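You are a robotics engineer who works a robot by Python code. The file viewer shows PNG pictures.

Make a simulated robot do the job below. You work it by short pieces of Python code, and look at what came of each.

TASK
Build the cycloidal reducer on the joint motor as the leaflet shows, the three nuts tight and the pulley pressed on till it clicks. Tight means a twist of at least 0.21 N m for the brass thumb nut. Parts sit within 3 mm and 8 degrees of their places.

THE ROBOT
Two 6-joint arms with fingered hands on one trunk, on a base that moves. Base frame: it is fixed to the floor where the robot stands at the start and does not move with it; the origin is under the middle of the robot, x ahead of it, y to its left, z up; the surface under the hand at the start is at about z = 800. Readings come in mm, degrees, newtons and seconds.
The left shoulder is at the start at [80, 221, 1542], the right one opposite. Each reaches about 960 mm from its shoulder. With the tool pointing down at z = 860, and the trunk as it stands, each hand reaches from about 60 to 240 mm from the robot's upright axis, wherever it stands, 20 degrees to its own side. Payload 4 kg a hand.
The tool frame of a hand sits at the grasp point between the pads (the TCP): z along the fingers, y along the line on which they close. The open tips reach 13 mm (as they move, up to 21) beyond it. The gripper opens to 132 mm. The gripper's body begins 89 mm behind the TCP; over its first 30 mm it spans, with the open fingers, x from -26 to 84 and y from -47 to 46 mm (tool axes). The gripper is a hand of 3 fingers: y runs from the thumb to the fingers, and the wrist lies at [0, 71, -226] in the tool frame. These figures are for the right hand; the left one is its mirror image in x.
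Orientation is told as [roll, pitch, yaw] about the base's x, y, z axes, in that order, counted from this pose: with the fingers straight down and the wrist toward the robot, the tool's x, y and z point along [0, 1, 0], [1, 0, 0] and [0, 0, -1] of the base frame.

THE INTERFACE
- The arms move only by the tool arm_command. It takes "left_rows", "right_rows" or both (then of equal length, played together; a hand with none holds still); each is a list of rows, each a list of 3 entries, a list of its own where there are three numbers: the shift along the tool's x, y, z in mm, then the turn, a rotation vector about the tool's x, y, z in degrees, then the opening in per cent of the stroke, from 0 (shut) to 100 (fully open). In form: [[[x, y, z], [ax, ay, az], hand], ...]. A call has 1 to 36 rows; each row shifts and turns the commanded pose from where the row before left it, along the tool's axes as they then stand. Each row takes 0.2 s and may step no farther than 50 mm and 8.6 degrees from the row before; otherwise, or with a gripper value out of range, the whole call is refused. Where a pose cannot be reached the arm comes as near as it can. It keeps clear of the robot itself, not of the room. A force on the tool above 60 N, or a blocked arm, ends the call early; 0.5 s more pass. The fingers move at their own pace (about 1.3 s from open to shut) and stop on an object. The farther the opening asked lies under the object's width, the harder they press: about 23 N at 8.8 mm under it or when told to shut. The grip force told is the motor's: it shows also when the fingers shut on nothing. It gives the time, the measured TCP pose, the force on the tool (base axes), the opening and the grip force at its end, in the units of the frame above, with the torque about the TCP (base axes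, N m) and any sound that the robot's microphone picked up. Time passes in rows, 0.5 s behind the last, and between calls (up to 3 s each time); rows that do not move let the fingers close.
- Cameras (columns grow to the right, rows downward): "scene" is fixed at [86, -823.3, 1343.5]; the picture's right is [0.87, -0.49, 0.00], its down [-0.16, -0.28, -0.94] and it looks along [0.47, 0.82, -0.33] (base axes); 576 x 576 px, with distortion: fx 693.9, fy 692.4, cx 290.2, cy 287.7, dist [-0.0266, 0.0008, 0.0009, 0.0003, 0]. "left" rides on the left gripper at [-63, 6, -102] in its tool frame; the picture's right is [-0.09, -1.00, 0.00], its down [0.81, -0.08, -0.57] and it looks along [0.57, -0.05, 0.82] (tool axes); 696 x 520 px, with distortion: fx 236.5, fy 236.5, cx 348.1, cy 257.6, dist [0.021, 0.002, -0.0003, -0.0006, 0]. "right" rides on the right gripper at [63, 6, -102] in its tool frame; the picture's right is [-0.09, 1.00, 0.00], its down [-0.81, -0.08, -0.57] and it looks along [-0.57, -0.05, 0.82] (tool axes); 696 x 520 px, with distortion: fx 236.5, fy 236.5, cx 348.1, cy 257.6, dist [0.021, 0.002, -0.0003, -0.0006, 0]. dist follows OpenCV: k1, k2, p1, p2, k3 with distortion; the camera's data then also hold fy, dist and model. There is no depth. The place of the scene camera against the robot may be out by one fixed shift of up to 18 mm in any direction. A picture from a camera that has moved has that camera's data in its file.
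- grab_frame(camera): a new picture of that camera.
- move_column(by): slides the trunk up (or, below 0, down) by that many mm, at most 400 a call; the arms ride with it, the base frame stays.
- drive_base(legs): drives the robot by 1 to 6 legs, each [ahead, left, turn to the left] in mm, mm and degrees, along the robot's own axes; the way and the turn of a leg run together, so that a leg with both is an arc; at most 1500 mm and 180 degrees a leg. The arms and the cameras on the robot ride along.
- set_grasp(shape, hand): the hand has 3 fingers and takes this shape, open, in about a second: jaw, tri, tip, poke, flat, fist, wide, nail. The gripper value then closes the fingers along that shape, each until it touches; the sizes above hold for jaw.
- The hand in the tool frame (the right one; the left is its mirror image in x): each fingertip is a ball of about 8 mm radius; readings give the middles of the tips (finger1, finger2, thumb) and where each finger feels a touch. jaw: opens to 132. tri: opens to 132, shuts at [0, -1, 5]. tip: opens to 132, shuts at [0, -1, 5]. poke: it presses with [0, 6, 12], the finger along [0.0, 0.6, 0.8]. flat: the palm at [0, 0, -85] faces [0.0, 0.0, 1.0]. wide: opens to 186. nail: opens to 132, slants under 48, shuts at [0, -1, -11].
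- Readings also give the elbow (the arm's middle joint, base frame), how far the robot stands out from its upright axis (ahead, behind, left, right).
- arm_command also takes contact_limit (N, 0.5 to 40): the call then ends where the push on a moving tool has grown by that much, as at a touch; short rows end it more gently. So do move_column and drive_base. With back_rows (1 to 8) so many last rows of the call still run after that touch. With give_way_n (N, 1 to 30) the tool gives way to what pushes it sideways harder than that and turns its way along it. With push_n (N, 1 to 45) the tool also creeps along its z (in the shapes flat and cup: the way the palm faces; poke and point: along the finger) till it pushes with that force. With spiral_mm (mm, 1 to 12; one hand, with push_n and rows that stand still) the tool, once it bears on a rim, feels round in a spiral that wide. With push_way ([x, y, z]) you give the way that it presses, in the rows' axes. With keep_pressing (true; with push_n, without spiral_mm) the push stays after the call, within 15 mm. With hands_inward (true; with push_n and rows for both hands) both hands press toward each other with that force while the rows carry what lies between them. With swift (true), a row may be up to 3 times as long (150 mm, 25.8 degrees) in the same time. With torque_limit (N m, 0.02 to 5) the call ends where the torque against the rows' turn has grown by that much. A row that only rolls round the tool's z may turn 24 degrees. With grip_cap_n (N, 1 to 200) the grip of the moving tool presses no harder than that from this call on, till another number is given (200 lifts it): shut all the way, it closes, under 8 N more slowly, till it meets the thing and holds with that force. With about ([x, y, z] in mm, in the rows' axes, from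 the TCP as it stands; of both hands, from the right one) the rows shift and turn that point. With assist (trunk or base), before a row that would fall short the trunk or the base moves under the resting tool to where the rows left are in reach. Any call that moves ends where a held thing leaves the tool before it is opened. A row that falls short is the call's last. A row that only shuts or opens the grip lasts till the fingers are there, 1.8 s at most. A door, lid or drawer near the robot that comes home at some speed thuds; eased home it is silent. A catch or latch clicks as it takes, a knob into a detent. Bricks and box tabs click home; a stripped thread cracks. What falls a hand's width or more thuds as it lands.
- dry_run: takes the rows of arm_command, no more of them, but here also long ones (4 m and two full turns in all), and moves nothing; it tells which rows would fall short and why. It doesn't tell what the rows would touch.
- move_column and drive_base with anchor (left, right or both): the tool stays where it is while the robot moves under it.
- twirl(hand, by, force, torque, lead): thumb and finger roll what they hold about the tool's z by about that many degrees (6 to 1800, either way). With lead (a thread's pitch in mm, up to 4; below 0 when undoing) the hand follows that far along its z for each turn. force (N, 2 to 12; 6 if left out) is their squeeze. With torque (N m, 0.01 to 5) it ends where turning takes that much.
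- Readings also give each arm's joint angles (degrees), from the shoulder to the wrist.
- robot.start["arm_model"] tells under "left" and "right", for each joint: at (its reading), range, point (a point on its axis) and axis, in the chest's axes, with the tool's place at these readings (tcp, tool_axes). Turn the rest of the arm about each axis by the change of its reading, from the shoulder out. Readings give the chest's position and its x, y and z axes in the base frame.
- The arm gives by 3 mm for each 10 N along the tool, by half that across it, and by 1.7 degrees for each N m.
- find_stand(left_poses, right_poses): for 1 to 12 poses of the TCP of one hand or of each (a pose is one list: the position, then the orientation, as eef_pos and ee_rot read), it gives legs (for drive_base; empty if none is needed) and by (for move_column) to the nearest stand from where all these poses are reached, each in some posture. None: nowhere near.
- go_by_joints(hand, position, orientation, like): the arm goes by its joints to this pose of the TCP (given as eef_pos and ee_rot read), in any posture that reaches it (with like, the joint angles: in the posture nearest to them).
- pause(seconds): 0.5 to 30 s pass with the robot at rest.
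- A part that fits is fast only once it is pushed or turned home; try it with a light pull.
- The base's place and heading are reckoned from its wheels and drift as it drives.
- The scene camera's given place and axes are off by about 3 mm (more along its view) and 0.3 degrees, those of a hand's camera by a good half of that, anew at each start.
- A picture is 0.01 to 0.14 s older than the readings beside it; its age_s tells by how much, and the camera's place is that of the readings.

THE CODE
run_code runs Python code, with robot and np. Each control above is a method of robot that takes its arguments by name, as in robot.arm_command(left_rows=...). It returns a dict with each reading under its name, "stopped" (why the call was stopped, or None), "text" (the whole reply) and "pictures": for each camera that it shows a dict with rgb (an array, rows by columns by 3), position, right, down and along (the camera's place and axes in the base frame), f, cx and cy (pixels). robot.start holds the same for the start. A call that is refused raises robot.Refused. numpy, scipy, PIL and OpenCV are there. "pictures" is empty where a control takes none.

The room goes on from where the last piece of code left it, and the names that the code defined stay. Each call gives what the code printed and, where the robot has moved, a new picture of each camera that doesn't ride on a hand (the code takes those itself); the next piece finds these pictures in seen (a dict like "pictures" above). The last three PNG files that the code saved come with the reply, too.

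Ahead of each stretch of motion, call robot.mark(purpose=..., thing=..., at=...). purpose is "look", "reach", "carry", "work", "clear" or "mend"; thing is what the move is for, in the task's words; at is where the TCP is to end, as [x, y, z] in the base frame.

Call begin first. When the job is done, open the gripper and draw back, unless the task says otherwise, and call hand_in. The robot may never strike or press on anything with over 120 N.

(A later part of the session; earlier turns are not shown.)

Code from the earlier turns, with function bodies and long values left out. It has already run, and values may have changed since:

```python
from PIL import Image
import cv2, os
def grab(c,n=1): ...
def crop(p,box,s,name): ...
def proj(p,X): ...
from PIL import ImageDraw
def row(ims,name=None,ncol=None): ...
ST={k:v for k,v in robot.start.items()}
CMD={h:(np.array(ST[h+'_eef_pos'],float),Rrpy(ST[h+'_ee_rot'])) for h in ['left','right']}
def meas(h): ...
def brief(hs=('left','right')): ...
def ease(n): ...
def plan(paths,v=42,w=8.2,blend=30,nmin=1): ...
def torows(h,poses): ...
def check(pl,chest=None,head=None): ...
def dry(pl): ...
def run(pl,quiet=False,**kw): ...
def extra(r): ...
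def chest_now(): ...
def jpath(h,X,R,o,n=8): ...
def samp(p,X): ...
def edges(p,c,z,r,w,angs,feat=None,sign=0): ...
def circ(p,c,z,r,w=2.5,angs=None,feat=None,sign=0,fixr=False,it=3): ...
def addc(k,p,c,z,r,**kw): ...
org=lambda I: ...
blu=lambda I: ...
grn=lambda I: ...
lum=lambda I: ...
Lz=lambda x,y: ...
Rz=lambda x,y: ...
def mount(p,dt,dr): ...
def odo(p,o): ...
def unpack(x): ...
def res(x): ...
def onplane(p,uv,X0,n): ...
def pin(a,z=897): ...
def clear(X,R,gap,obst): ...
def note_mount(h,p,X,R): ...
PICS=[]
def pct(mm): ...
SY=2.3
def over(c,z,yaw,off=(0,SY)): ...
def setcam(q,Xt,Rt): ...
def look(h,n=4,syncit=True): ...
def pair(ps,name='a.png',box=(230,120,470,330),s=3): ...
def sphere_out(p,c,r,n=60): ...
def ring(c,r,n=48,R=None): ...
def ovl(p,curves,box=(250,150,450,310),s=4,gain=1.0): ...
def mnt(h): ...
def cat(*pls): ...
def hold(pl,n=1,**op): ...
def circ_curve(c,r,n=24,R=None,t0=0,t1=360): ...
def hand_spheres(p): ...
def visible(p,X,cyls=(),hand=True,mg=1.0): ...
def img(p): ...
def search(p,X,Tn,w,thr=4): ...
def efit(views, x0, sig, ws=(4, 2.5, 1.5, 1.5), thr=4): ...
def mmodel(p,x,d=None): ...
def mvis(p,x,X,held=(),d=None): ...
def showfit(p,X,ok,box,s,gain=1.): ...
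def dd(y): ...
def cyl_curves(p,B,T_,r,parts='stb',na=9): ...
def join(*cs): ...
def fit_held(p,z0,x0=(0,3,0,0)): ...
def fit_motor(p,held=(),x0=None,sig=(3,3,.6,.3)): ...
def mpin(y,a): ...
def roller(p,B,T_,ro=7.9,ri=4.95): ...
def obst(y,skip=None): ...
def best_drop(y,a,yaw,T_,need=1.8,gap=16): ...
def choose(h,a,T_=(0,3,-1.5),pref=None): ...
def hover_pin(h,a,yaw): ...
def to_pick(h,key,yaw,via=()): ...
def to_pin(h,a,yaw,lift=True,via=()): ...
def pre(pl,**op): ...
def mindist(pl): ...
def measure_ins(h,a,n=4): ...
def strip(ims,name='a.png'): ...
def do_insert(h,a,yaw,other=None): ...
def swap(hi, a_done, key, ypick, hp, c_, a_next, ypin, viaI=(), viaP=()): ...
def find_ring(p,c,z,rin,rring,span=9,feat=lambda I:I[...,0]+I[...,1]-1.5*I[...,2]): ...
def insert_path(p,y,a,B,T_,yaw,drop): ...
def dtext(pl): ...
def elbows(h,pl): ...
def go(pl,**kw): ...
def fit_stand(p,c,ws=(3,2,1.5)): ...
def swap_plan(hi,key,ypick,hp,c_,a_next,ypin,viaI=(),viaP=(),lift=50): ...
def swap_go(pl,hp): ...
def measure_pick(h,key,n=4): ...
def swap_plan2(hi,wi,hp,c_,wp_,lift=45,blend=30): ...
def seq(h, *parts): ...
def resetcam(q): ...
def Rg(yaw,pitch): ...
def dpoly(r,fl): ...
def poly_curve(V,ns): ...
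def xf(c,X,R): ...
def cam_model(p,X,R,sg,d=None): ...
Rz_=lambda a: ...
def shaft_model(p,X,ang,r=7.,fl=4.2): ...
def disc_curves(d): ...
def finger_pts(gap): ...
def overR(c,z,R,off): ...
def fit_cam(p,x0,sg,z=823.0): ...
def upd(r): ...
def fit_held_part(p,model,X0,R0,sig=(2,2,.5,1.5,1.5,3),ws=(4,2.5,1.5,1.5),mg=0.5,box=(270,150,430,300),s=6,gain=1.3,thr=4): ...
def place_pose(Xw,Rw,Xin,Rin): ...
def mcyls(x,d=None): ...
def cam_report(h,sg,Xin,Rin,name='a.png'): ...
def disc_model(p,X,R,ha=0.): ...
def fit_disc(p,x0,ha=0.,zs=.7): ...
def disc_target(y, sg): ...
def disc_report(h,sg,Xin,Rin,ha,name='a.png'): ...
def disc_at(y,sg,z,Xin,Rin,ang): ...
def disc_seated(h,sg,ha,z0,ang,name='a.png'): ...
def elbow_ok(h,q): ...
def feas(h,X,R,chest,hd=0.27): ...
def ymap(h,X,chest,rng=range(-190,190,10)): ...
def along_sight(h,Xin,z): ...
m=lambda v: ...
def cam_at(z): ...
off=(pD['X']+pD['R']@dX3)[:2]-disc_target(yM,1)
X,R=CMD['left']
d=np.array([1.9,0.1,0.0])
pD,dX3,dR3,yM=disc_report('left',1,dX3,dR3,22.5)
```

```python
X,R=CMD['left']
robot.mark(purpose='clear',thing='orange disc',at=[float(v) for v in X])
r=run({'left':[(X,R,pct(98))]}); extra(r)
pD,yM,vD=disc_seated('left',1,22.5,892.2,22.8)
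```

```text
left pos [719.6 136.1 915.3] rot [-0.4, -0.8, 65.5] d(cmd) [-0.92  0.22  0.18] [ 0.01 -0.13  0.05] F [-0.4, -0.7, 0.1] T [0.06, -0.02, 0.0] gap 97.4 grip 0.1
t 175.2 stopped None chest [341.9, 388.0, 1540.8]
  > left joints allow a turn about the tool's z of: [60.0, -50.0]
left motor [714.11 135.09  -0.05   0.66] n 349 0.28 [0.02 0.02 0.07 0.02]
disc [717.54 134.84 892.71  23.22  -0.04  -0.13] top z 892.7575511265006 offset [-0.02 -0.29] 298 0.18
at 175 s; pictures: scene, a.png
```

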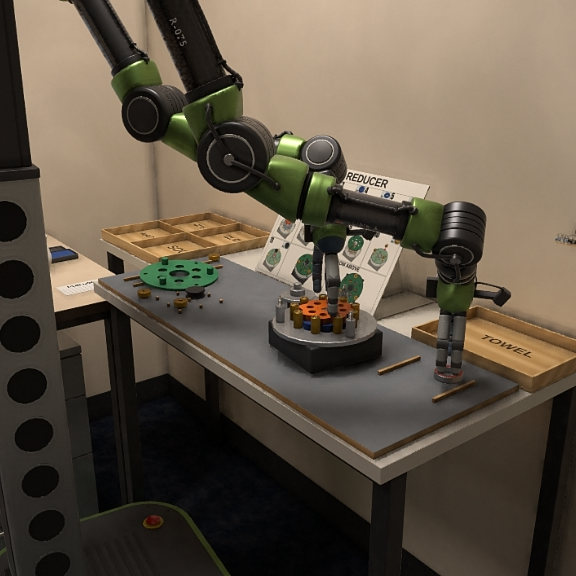

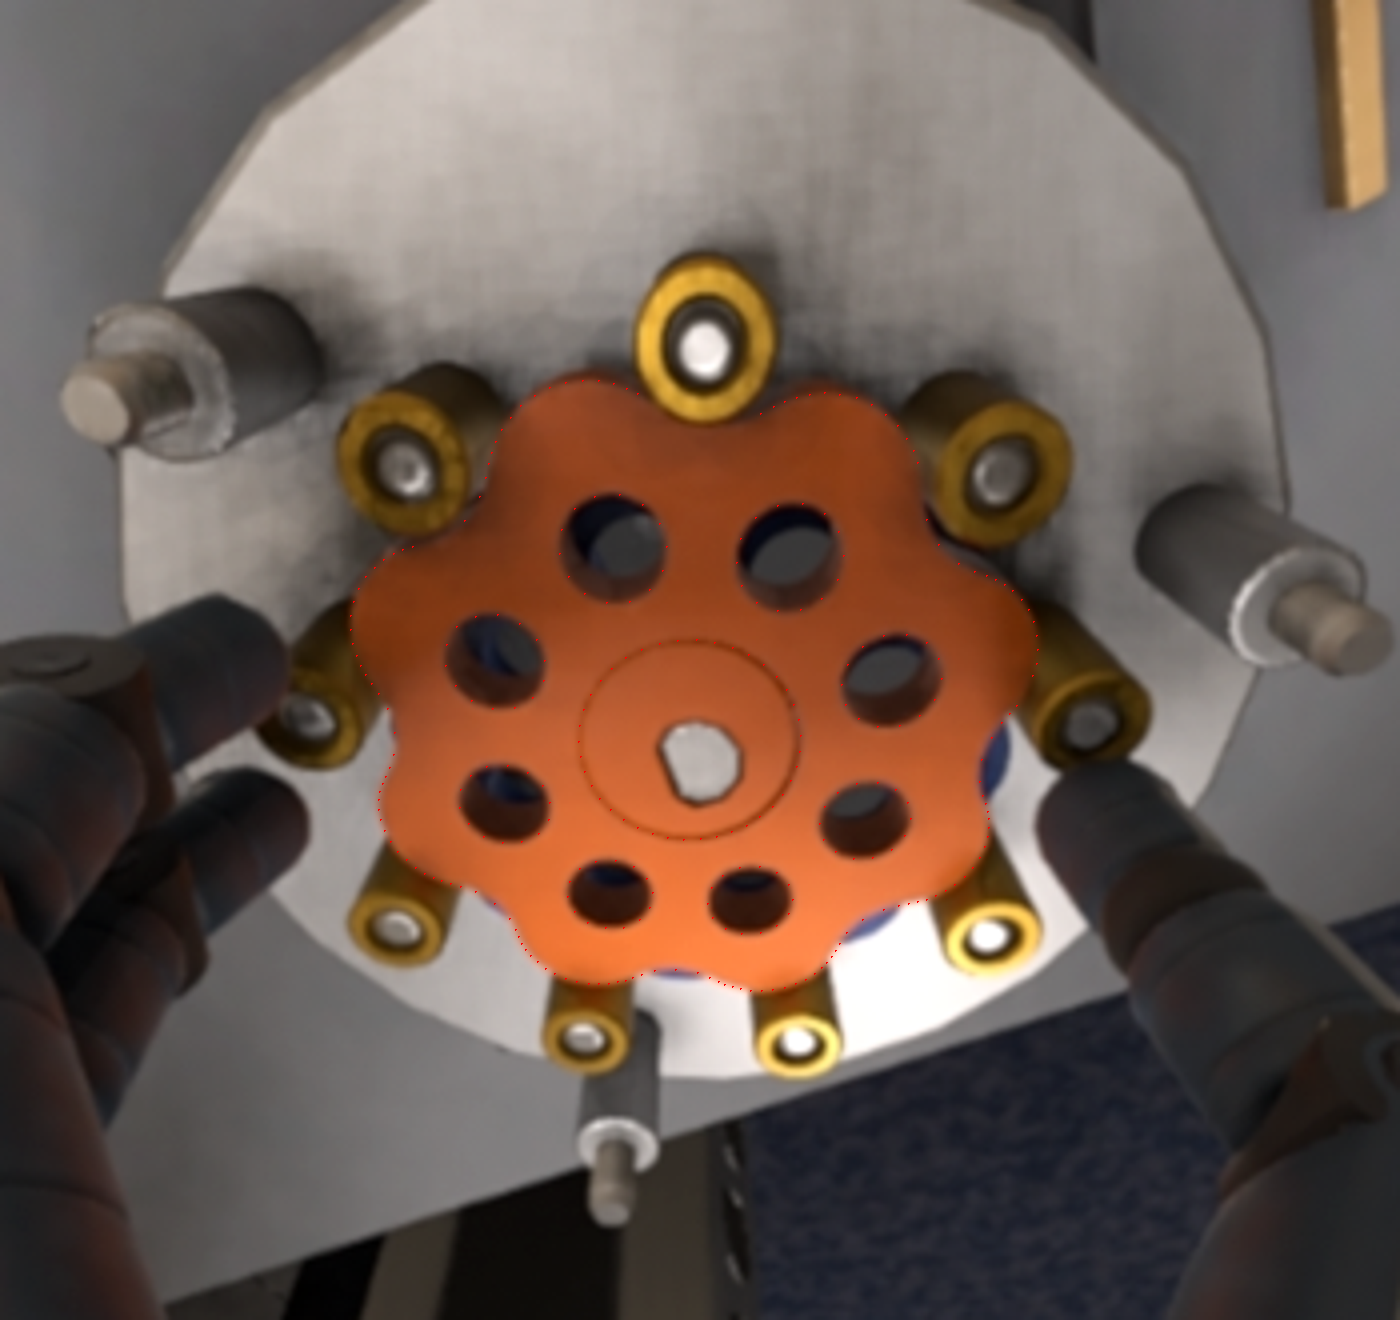

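```python
vOr=vD.copy(); yM6=yM.copy()
C0=np.array([788.5,355.5,830.])
cand=[]
for i,p in enumerate(PICS):
    try:
        d=C0-p['position']; dist=np.linalg.norm(d); uv=proj(p,C0[None])[0]
        al=d@np.array(p['along'])
        if al>0 and 20<uv[0]<676 and 20<uv[1]<500: cand.append((dist,i,p['h'],p['t'],uv,np.degrees(np.arcsin(-d[2]/dist))))
    except Exception as e: pass
for c in sorted(cand,key=lambda c:c[0])[:25]: print(round(c[0]),c[1:4],np.round(c[4]),round(c[5]))
Image.fromarray(pD['rgb']).resize((1392,1040)).save('a.png')
```

```text
239 (9, 'left', 15.4) [652. 289.] 28
243 (58, 'left', 90.2) [40. 90.] 44
253 (5, 'left', 12.7) [610. 262.] 33
254 (7, 'left', 12.7) [608. 263.] 33
264 (13, 'right', 20.6) [ 36. 146.] 40
269 (56, 'left', 88.0) [96. 93.] 50
277 (53, 'right', 77.9) [186. 341.] 30
279 (0, 'left', 11.4) [647. 271.] 30
279 (3, 'left', 11.4) [642. 274.] 30
279 (2, 'left', 11.4) [642. 273.] 30
291 (12, 'right', 18.2) [107. 174.] 45
298 (16, 'left', 27.8) [ 88. 249.] 35
304 (87, 'left', 172.1) [ 60. 194.] 38
305 (90, 'left', 174.2) [ 61. 193.] 38
305 (88, 'left', 173.2) [ 56. 190.] 38
305 (89, 'left', 173.2) [ 56. 190.] 38
305 (91, 'left', 175.2) [ 62. 193.] 38
306 (86, 'left', 170.3) [ 66. 193.] 38
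317 (14, 'left', 24.9) [122. 226.] 41
329 (22, 'right', 36.2) [166. 322.] 31
329 (71, 'right', 121.1) [157. 307.] 34
331 (73, 'right', 139.1) [157. 305.] 34
331 (74, 'right', 140.1) [158. 305.] 34
331 (72, 'right', 138.1) [159. 306.] 34
333 (70, 'right', 119.4) [157. 308.] 34
at 175 s; pictures: a.png
```

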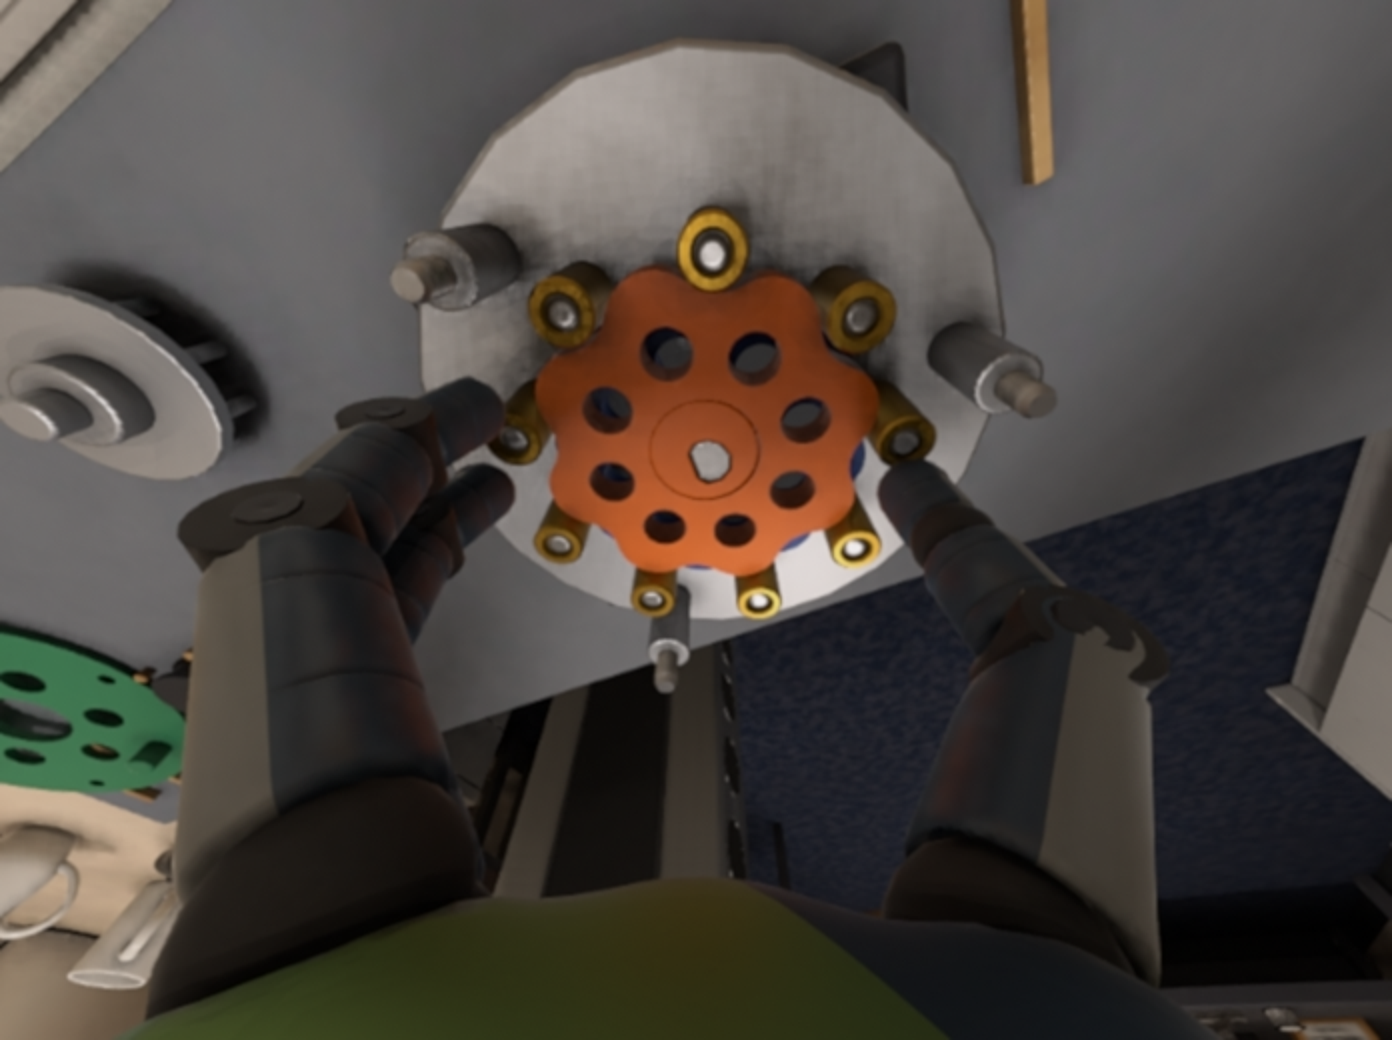

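```python
def cropat(p,c,half,s,gain=1.0,gam=1.0):
    uv=proj(p,np.array(c,float)[None])[0]; b=(int(uv[0]-half),int(uv[1]-half),int(uv[0]+half),int(uv[1]+half))
    src=p['f32'] if 'f32' in p else p['rgb'].astype(np.float32)
    a=np.clip(255*(np.clip(src*gain,0,255)/255)**gam,0,255).astype(np.uint8)
    im=Image.fromarray(a).crop(b); return im.resize((int(im.width*s),int(im.height*s)),Image.BICUBIC),b
ims=[cropat(PICS[i],C0,70,4.2,1.2,.7)[0] for i in (9,58,5,13,56,53,12,91,73)]
row(ims,'a.png',3)
```

```text
at 175 s; pictures: a.png
```

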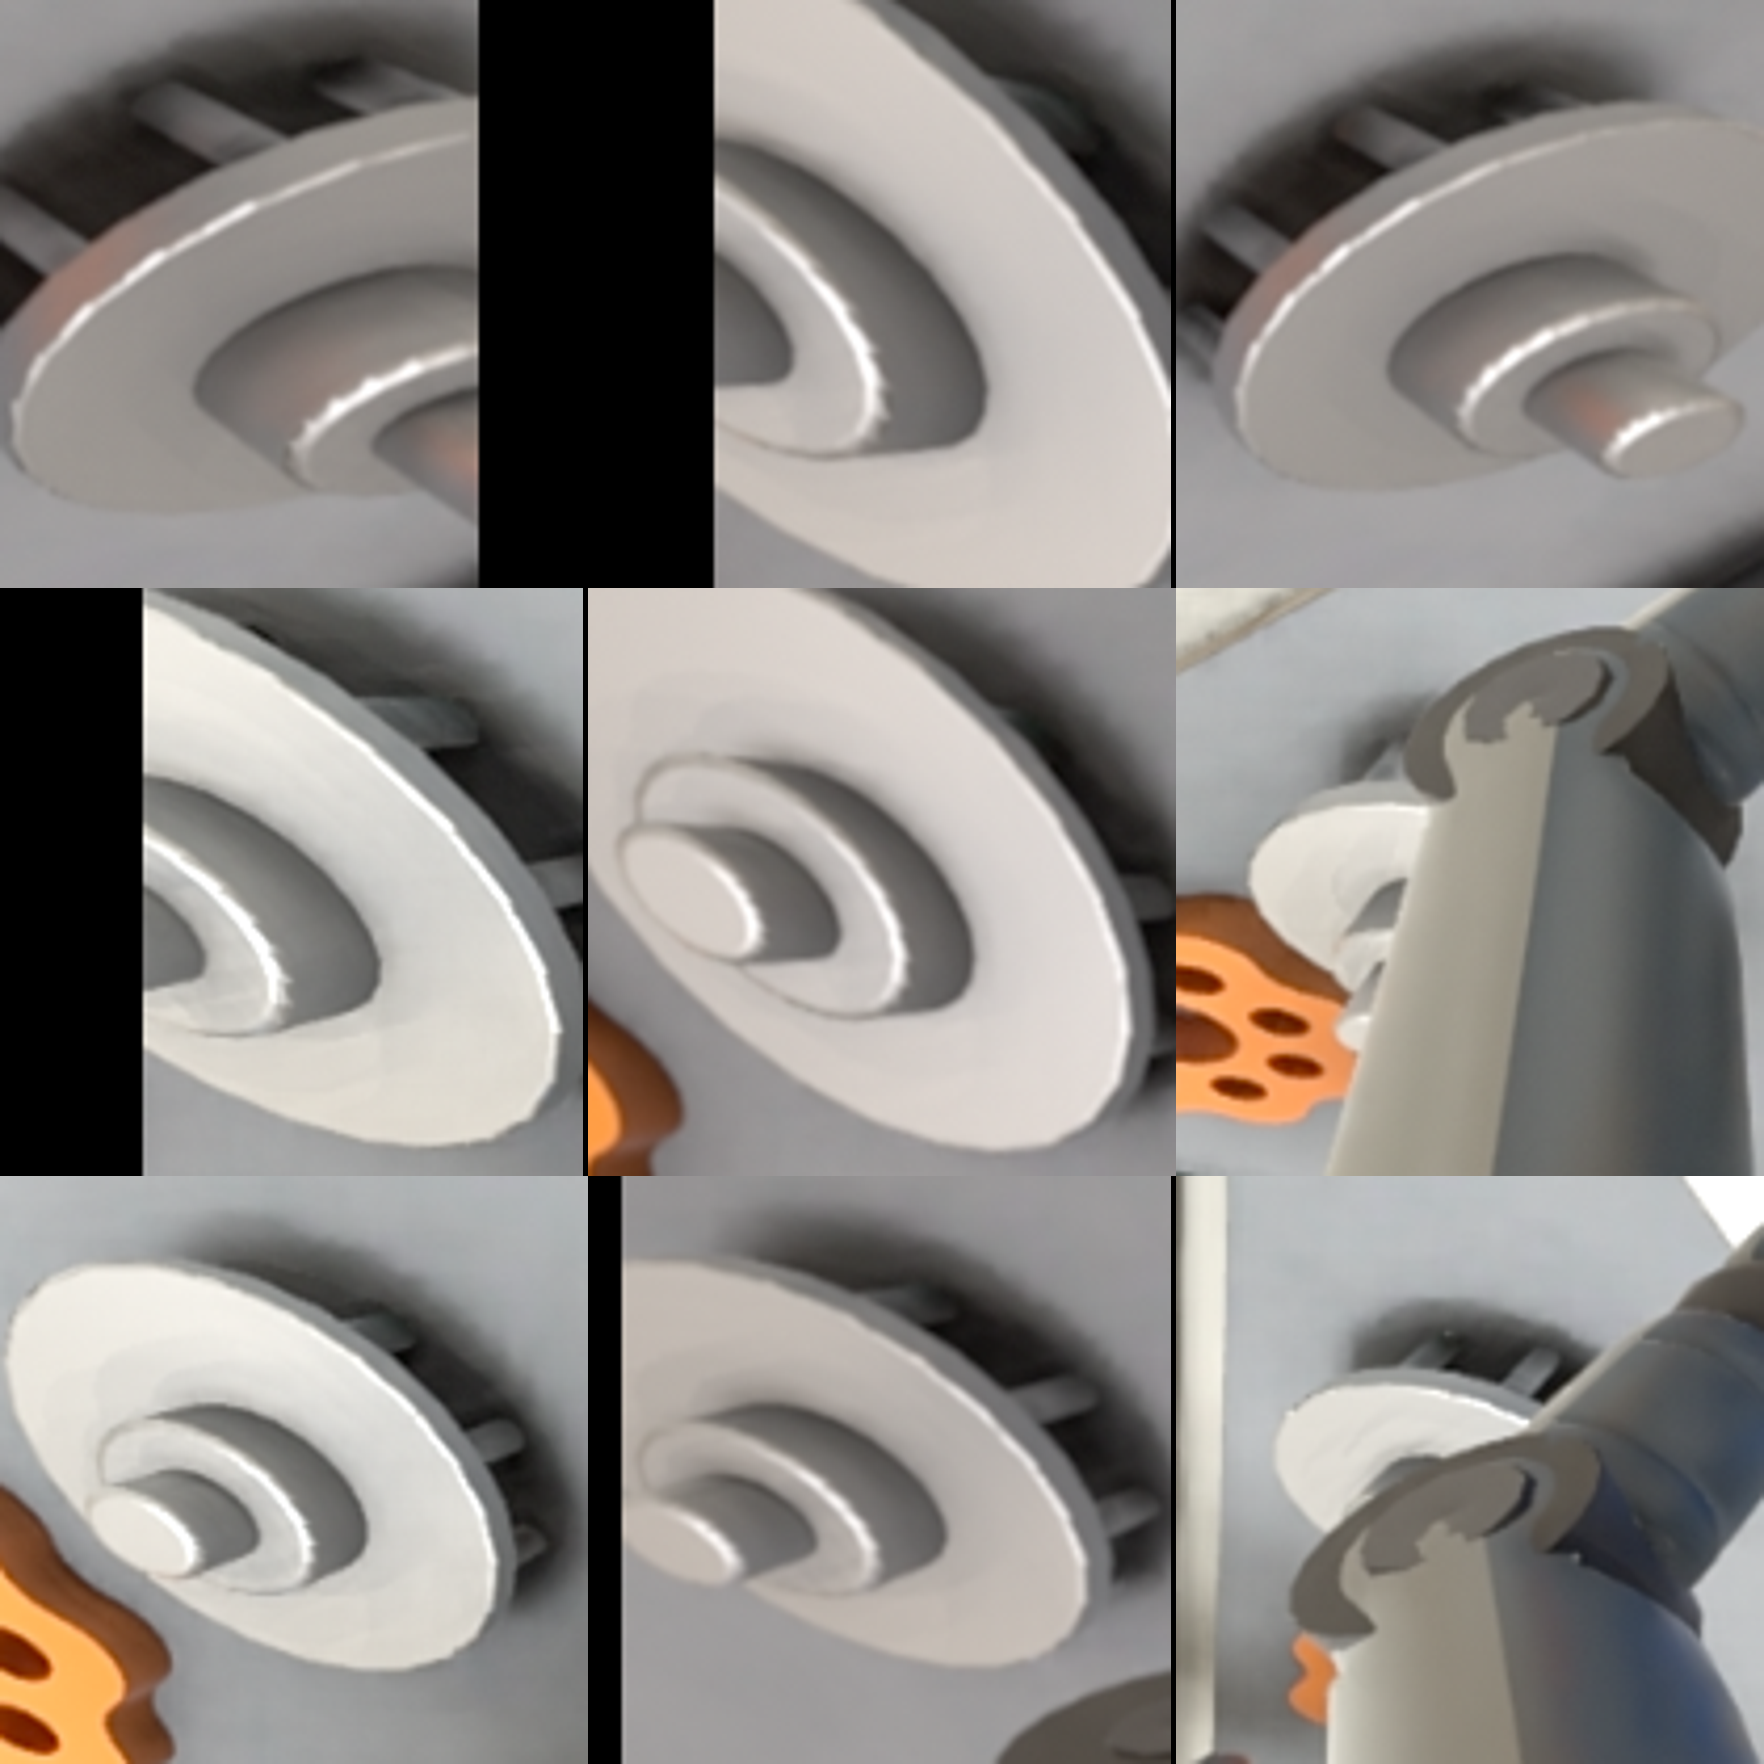

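```python
CAR=dict(rp=38.,zp=26.6,tp=4.,rh=15.5,zh=38.6,rs=7.8,zs=50.6,rpin=3.,Rpin=30.)
def car_model(p,X,R,D=None,pins=True,body=True):
    # X: centre at the pins' feet
    D={**CAR,**(D or {})}; z=R[:,2]; cs=[]
    if body:
        cs+=[cyl_curves(p,X+z*(D['zp']-D['tp']),X+z*D['zp'],D['rp'],'tb',28),
            cyl_curves(p,X+z*D['zp'],X+z*D['zh'],D['rh'],'sb',12),cyl_curves(p,X+z*D['zp'],X+z*D['zh'],D['rh'],'t',16),
            cyl_curves(p,X+z*D['zh'],X+z*D['zs'],D['rs'],'stb',9)]
    if pins:
        for k in range(8):
            a=np.radians(45*k); B=X+R@[D['Rpin']*np.cos(a),D['Rpin']*np.sin(a),0]
            cs.append(cyl_curves(p,B+z*2,B+z*(D['zp']-D['tp']),D['rpin'],'s',14))
    return join(*cs)
def car_cyls(X,R,D=None):
    D={**CAR,**(D or {})}; c=[]
    for z0,z1,r in ((D['zp']-D['tp'],D['zp'],D['rp']),(D['zp'],D['zh'],D['rh']),(D['zh'],D['zs'],D['rs'])):
        m=X+R[:,2]*(z0+z1)/2; c.append((m[0],m[1],X[2]+z0,X[2]+z1,r))
    return c
idx=(5,13,56,12,91,14,16)
keys=['rp','zp','tp','rh','zh','rs','zs']
def mk(j,p):
    def m(v): return car_model(p,np.array([v[7+2*j],v[8+2*j],811.4]),np.eye(3),dict(zip(keys,v[:7])),pins=False)
    def vis(v,X): return visible(p,X,car_cyls(np.array([v[7+2*j],v[8+2*j],811.4]),np.eye(3),dict(zip(keys,v[:7]))))
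    return (p,m,vis)
views=[mk(j,PICS[i]) for j,i in enumerate(idx)]
x0=[CAR[k] for k in keys]+[788.5,355.5]*len(idx)
v,inf=efit(views,x0,[2]*7+[2.5]*2*len(idx),ws=(6,4,2.5,1.5))
print(dict(zip(keys,np.round(v[:7],2))),v[7:].reshape(-1,2),inf['n'],inf['med'])
def cshow(p,X,c,half=70,s=4.2,gain=1.2,gam=.7,col=(255,0,0)):
    im,b=cropat(p,c,half,s,gain,gam); d=ImageDraw.Draw(im)
    for XX,cl in (X if isinstance(X,list) else [(X,col)]):
        for u,w in (proj(p,XX)-b[:2]+.5)*s-.5: d.ellipse((u-1,w-1,u+1,w+1),fill=cl)
    return im
row([cshow(vw[0],vw[1](v)[0][inf['D'][j][0]],C0,80,3.6) for j,vw in enumerate(views)],'a.png',3)
vC=v.copy()
```

```text
{'rp': np.float64(36.93), 'zp': np.float64(27.55), 'tp': np.float64(1.07), 'rh': np.float64(15.78), 'zh': np.float64(40.4), 'rs': np.float64(7.86), 'zs': np.float64(51.6)} [[787.25 358.16]
 [787.88 354.5 ]
 [787.77 353.41]
 [787.5  354.59]
 [788.07 354.4 ]
 [788.38 354.85]
 [789.21 355.25]] 834 0.17
at 175 s; pictures: a.png
```

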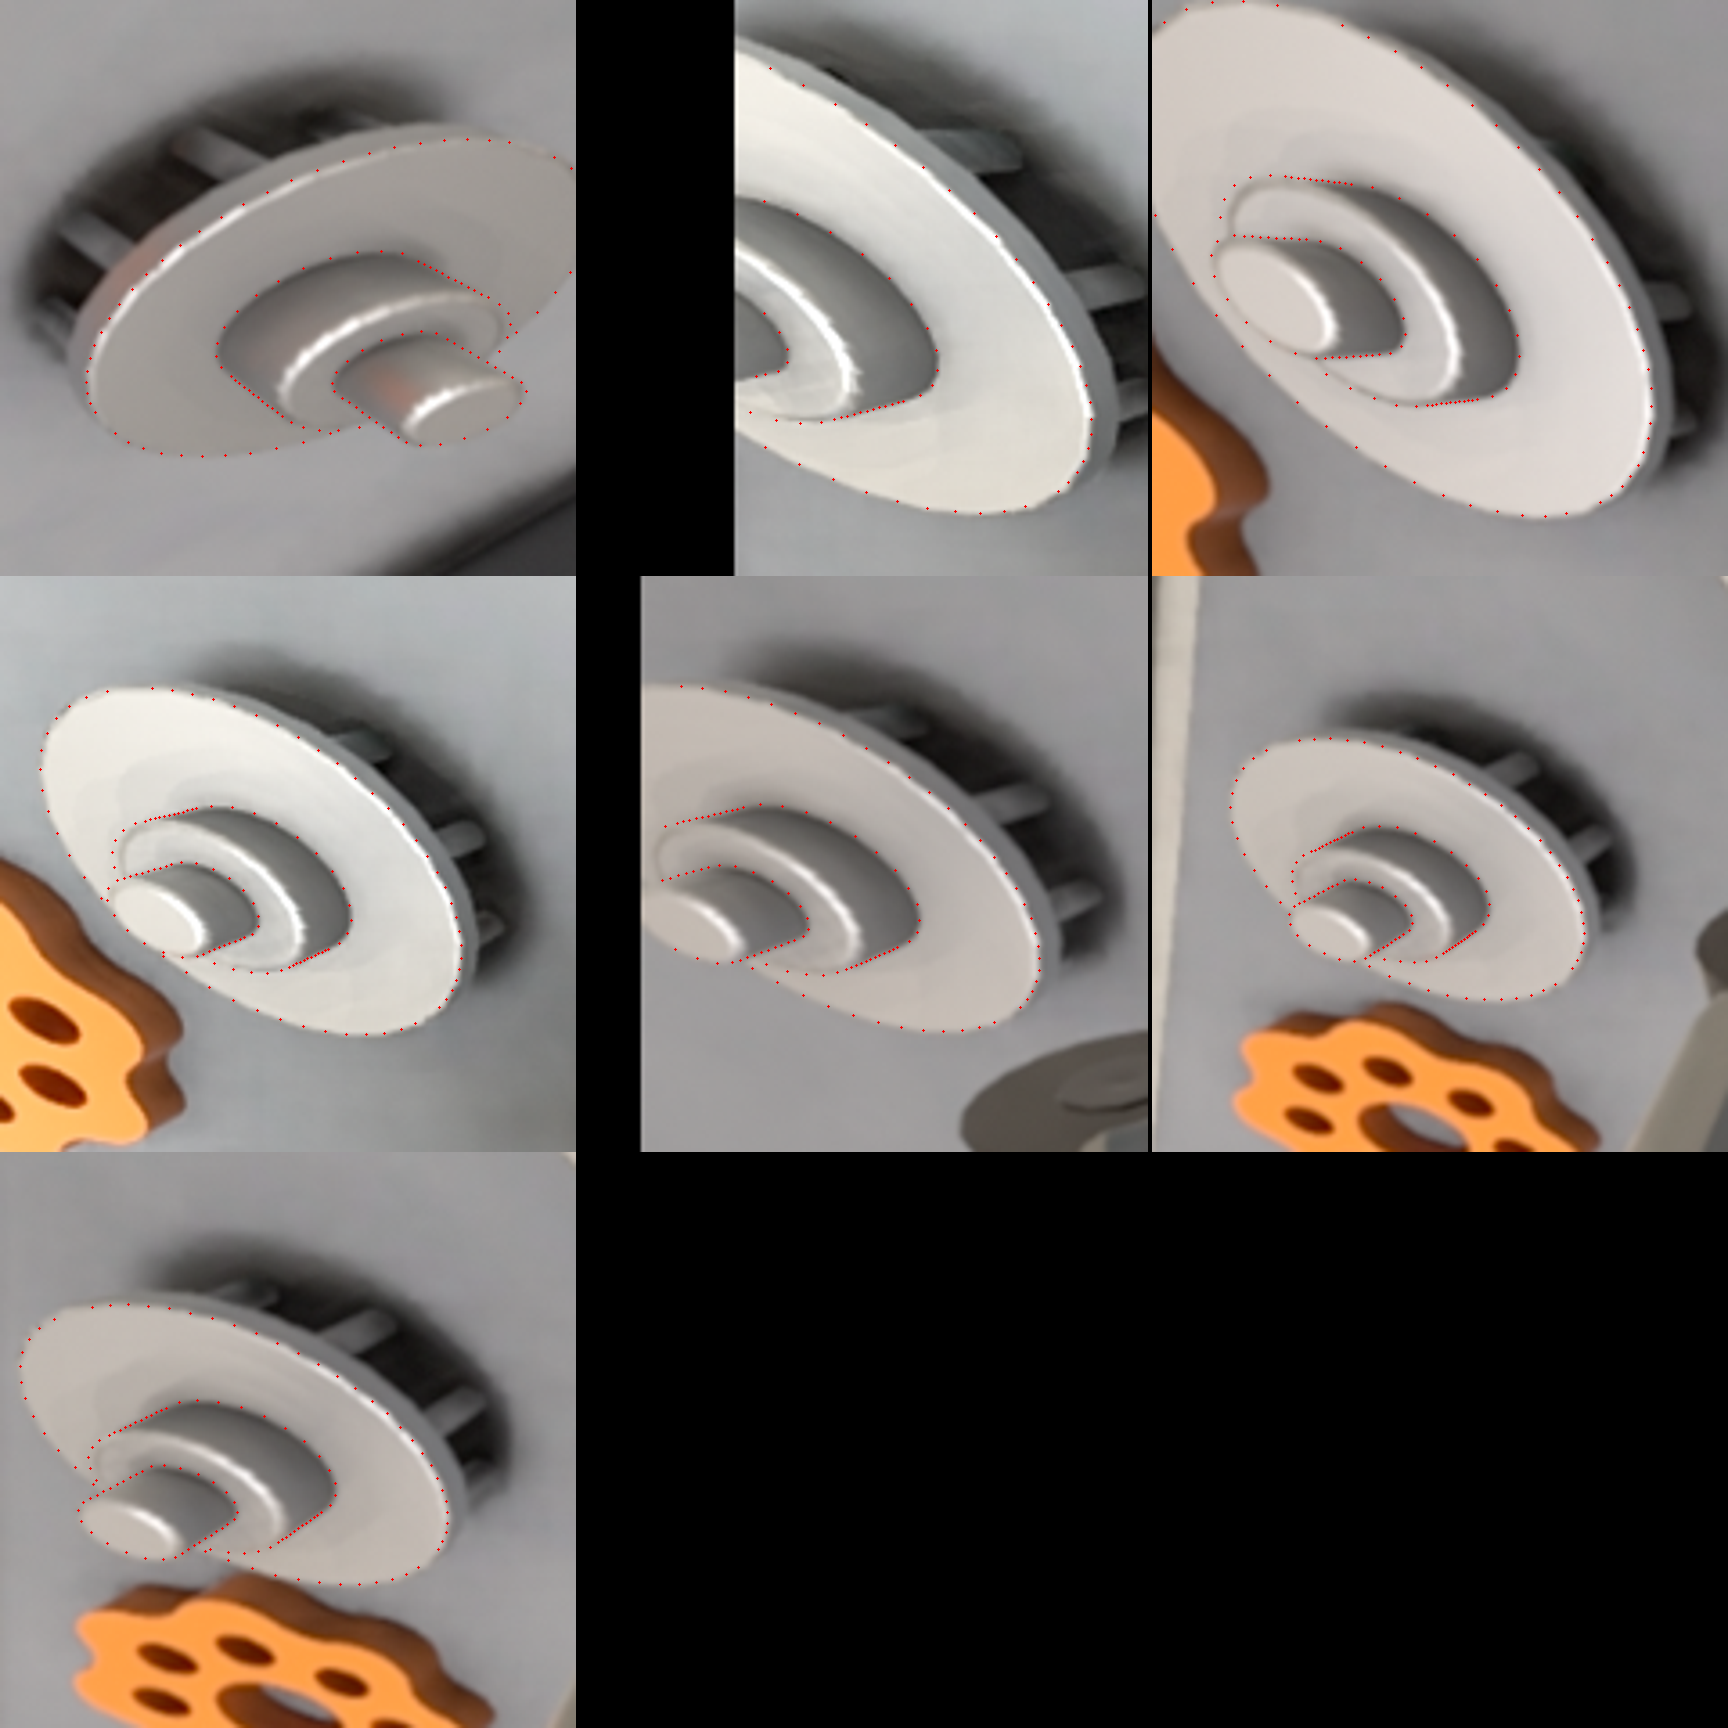

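```python
x0=vC.copy(); x0[2]=5.5; x0[4]=39.5
v,inf=efit(views,x0,[2,2,.8,2,1,2,2]+[2.5]*2*len(idx),ws=(2.5,2,1.5))
print(dict(zip(keys,np.round(v[:7],2))),v[7:].reshape(-1,2),inf['n'],inf['med'])
vC=v.copy(); CAR.update(dict(zip(keys,map(float,v[:7]))))
def pin_profile(p,X,R=np.eye(3),zs=(3,6,9),Rp=30.):
    # brightness of the ring R=30 at pin heights, by angle
    an=np.arange(0,360,.25); out=[]
    for z in zs:
        Q=X+np.c_[Rp*np.cos(np.radians(an)),Rp*np.sin(np.radians(an)),0*an+z]@R.T
        ok=visible(p,Q,car_cyls(X,R)); uv=proj(p,Q).astype(np.float32)
        I=cv2.remap(img(p),uv[None,:,0],uv[None,:,1],cv2.INTER_CUBIC)[0].mean(1); out.append(np.where(ok,I,np.nan))
    return an,np.array(out)
pa=[]
for j,i in enumerate(idx):
    p=PICS[i]; X=np.array([v[7+2*j],v[8+2*j],811.4]); an,I=pin_profile(p,X)
    z=np.nansum((I-np.nanmean(I))*np.exp(8j*np.radians(an))[None]); a0=np.degrees(np.angle(z))/8
    def m(u): return car_model(p,X,Rz_(u[0]),dict(Rpin=u[1],rpin=u[2]),body=False)
    u,i2=efit([(p,m,lambda u,Q:visible(p,Q,car_cyls(X,np.eye(3))))],[a0,30,3],[4,.01,.5],ws=(3,2,1.5),thr=2.5)
    print(i,round(a0,1),u,i2['n'],i2['med']); pa.append(cshow(p,[(m(u)[0][i2['D'][0][0]],(0,255,0)),(views[j][1](v)[0][inf['D'][j][0]],(255,0,0))],C0,80,3.6))
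row(pa,'a.png',3)
```

```text
{'rp': np.float64(37.05), 'zp': np.float64(27.51), 'tp': np.float64(6.77), 'rh': np.float64(15.76), 'zh': np.float64(40.42), 'rs': np.float64(7.85), 'zs': np.float64(51.64)} [[787.21 358.07]
 [787.89 354.42]
 [787.79 353.21]
 [787.52 354.52]
 [788.08 354.38]
 [788.37 354.8 ]
 [789.2  355.24]] 829 0.16
5 4.3 [ 3.6 30.   3.1] 54 0.17
13 3.9 [ 3.5  30.    3.01] 40 0.19
56 5.2 [ 3.43 30.    3.04] 20 0.07
12 4.7 [ 3.44 30.    3.01] 31 0.17
91 3.7 [ 3.34 30.    3.06] 46 0.14
14 3.7 [ 3.35 30.    3.17] 39 0.11
16 3.6 [ 3.44 30.    3.19] 50 0.12
at 175 s; pictures: a.png
```

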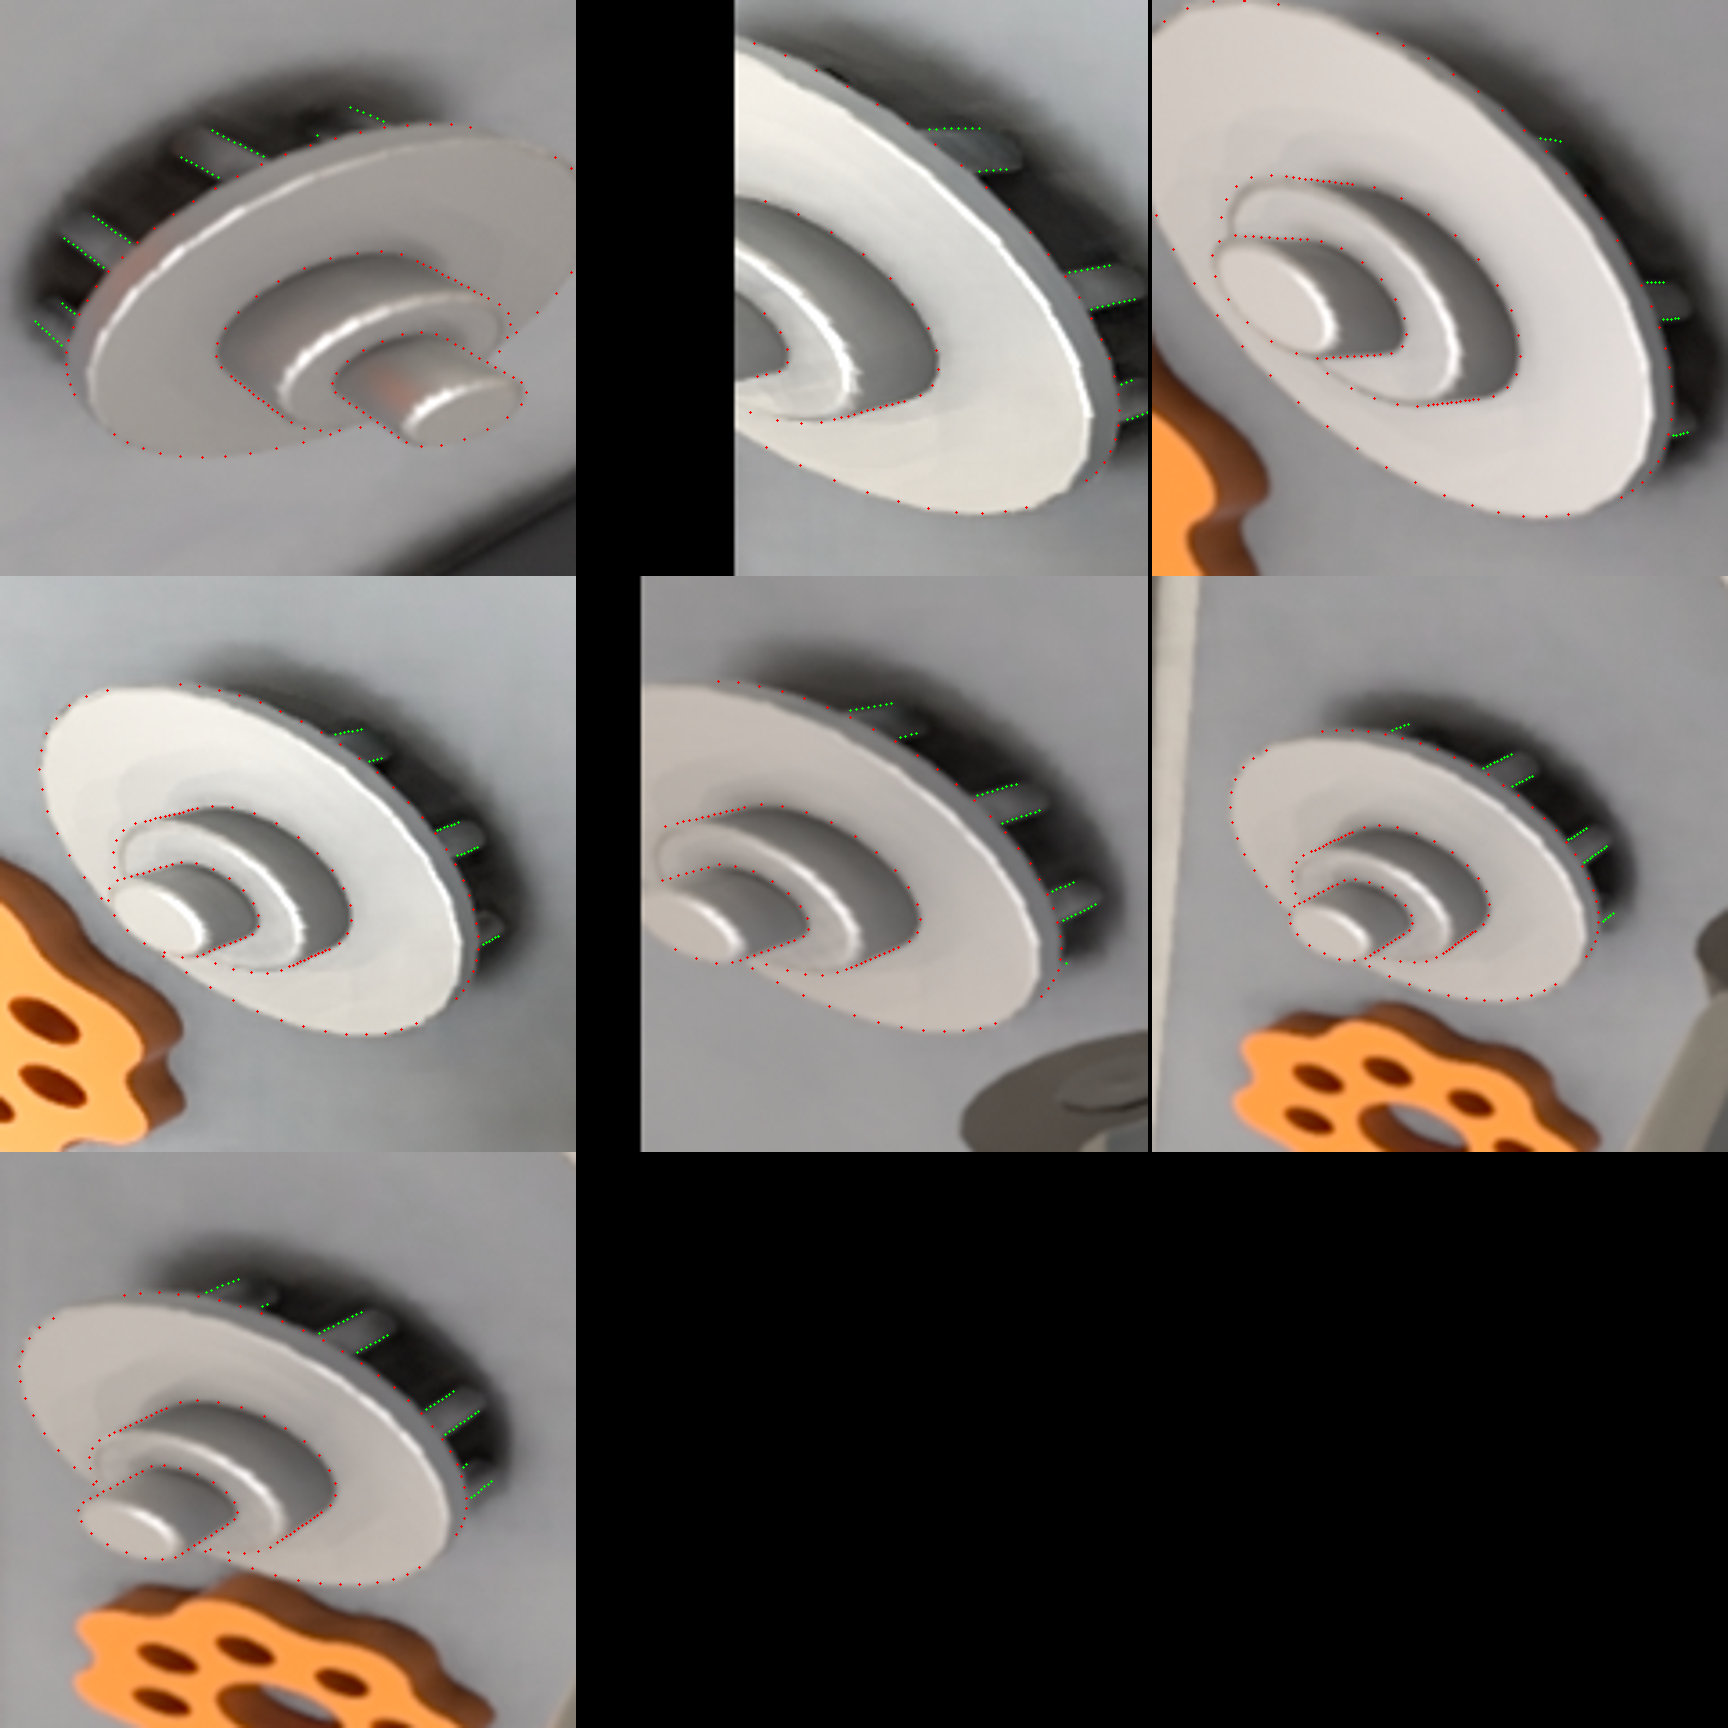

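```python
print(SY)
pB=look('right',6)
BRG=dict(ro=23.5,ri=16.,h=11.6)
def brg_model(p,X,R,D=None):
    # X: centre of the top face
    D={**BRG,**(D or {})}; z=R[:,2]
    return join(cyl_curves(p,X-z*D['h'],X,D['ro'],'t',30),circ_curve(X,D['ri'],36,R),circ_curve(X,D.get('s1',18.3),36,R),circ_curve(X,D.get('s2',21.5),36,R))
def m(v): return brg_model(pB,np.array([v[0],v[1],823.]),np.eye(3),dict(ro=v[2],ri=v[3],s1=v[4],s2=v[5]))
v,inf=efit([(pB,m,lambda v,X:visible(pB,X))],[837.7,-58,23.5,16,18.3,21.5],[2,2,1,1,1,1],ws=(2.5,1.5,1.5))
print(v,inf['n'],inf['med'])
cshow(pB,m(v)[0][inf['D'][0][0]],[v[0],v[1],820],90,7,1,1).save('a.png'); vB=v.copy()
print(pB['X'],ST['right_fingertips'])
```

```text
2.3
[837.51 -57.95  23.14  16.69  18.04  21.79] 138 0.12
[837.62 -57.85 847.81] [[11.4, 35.2, 5.1], [-12.2, 34.8, 5.5], [-0.5, -36.2, 3.8]]
at 175 s; pictures: a.png
```

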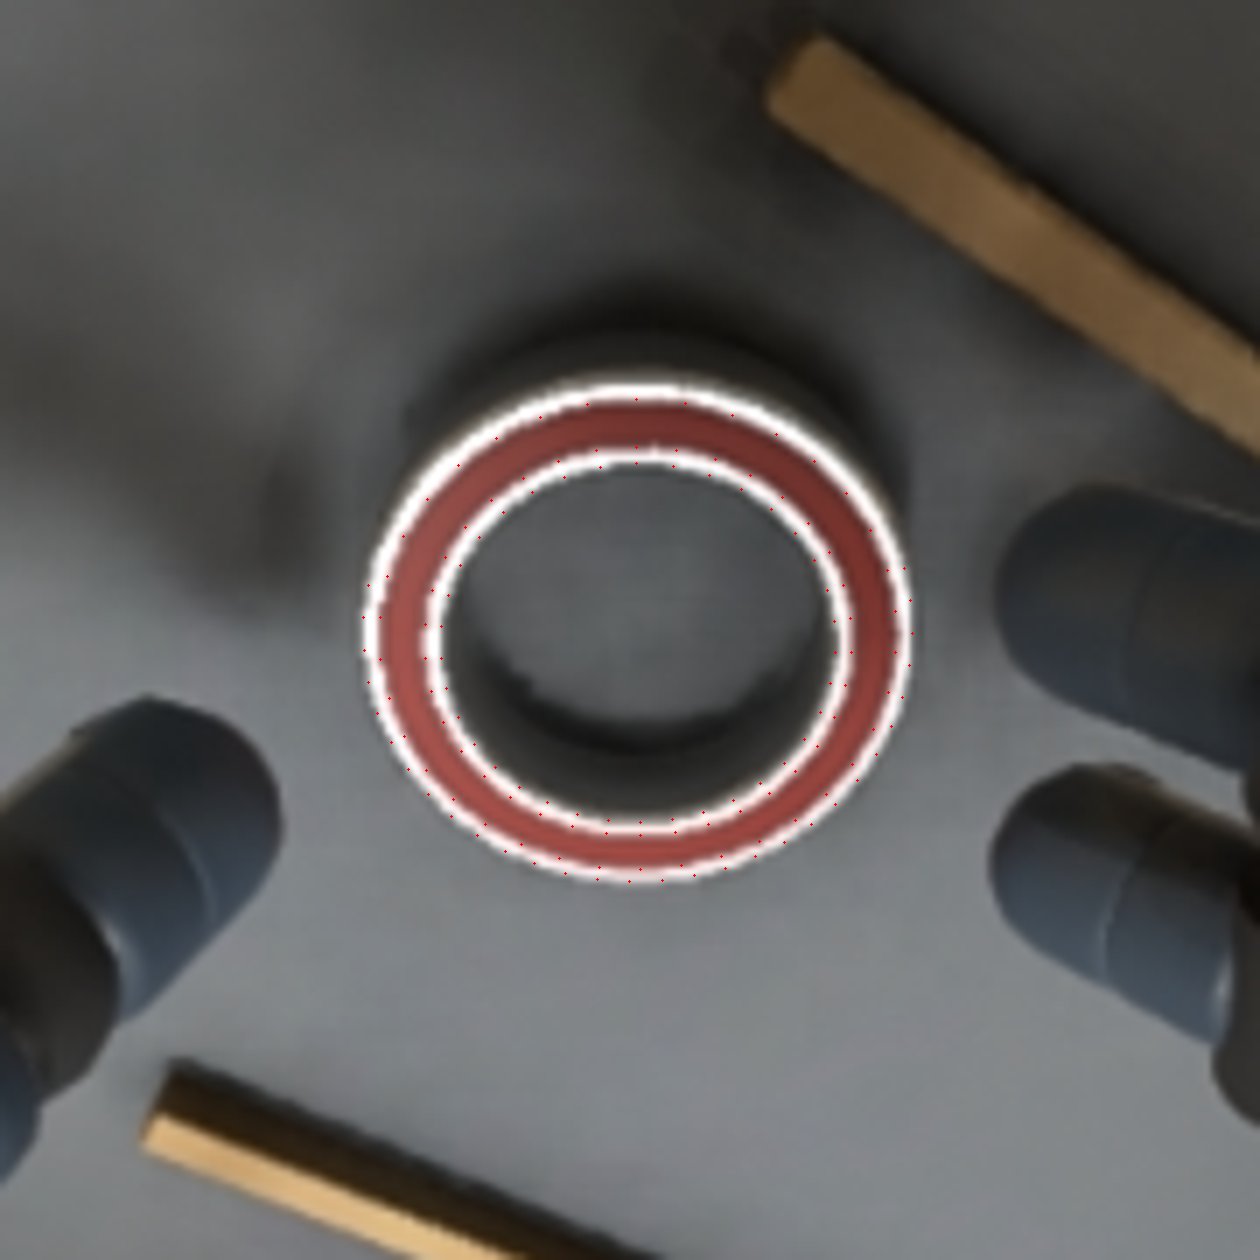

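```python
print([ (p['h'],np.round(p['tips'],1).tolist()) for p in PICS[-3:]])
CARC=np.array([788.1,354.4])
RL=Rg(69.0,-0.7); 
X,R=CMD['left']
XL=overR(CARC,880,RL,(0.3,1.1))
RR=CMD['right'][1]; XR=overR(vB[:2],834,RR,(-0.4,0.7))
pl=plan({'left':[(X+[0,0,34],None,pct(96)),(np.r_[X[:2]+.55*(XL[:2]-X[:2]),945],None,pct(60)),(XL+[0,0,35],RL,pct(42)),(XL,RL,pct(42))],'right':[(XR,RR,None)]},blend=25)
print(len(pl['left']),np.round([q[0] for q in pl['left']]))
robot.mark(purpose='reach',thing='grey carrier',at=[float(v) for v in XL])
r=go(pl)
pC=look('left',6)
Image.fromarray(pC['rgb']).resize((1392,1040),Image.BICUBIC).save('a.png')
```

```text
[('left', [[-11.3, 52.1, 4.4], [12.3, 49.9, 5.6], [-0.3, -52.2, 3.5]]), ('left', [[-12.0, 55.4, 5.4], [12.6, 57.2, 5.4], [0.1, -58.7, 4.3]]), ('right', [[11.4, 35.2, 5.1], [-12.2, 34.8, 5.5], [-0.5, -36.2, 3.8]])]
9 [[721. 136. 936.]
 [730. 165. 948.]
 [741. 202. 947.]
 [752. 238. 945.]
 [763. 273. 939.]
 [774. 308. 929.]
 [785. 343. 918.]
 [788. 353. 893.]
 [788. 353. 880.]]
left pos [789.  352.8 879.4] rot [-0.1, -0.5, 68.9] d(cmd) [ 1.03 -0.42 -0.6 ] [-0.22 -0.02 -0.1 ] F [0.2, 0.4, -0.9] T [-0.01, 0.01, 0.0] gap 41.8 grip 0.1
right pos [836.9 -58.2 835.5] rot [0.0, -1.0, -134.7] d(cmd) [-1.44 -0.52  1.5 ] [ 0.01 -0.01  0.09] F [-0.2, 0.3, -0.4] T [0.03, -0.01, -0.02] gap 54.1 grip 0.0
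t 178.4 stopped None chest [342.5, 388.8, 1541.1]
  > left joints allow a turn about the tool's z of: [80.0, -70.0]
  > right joints allow a turn about the tool's z of: [70.0, -80.0]
at 178 s; pictures: scene, a.png
```

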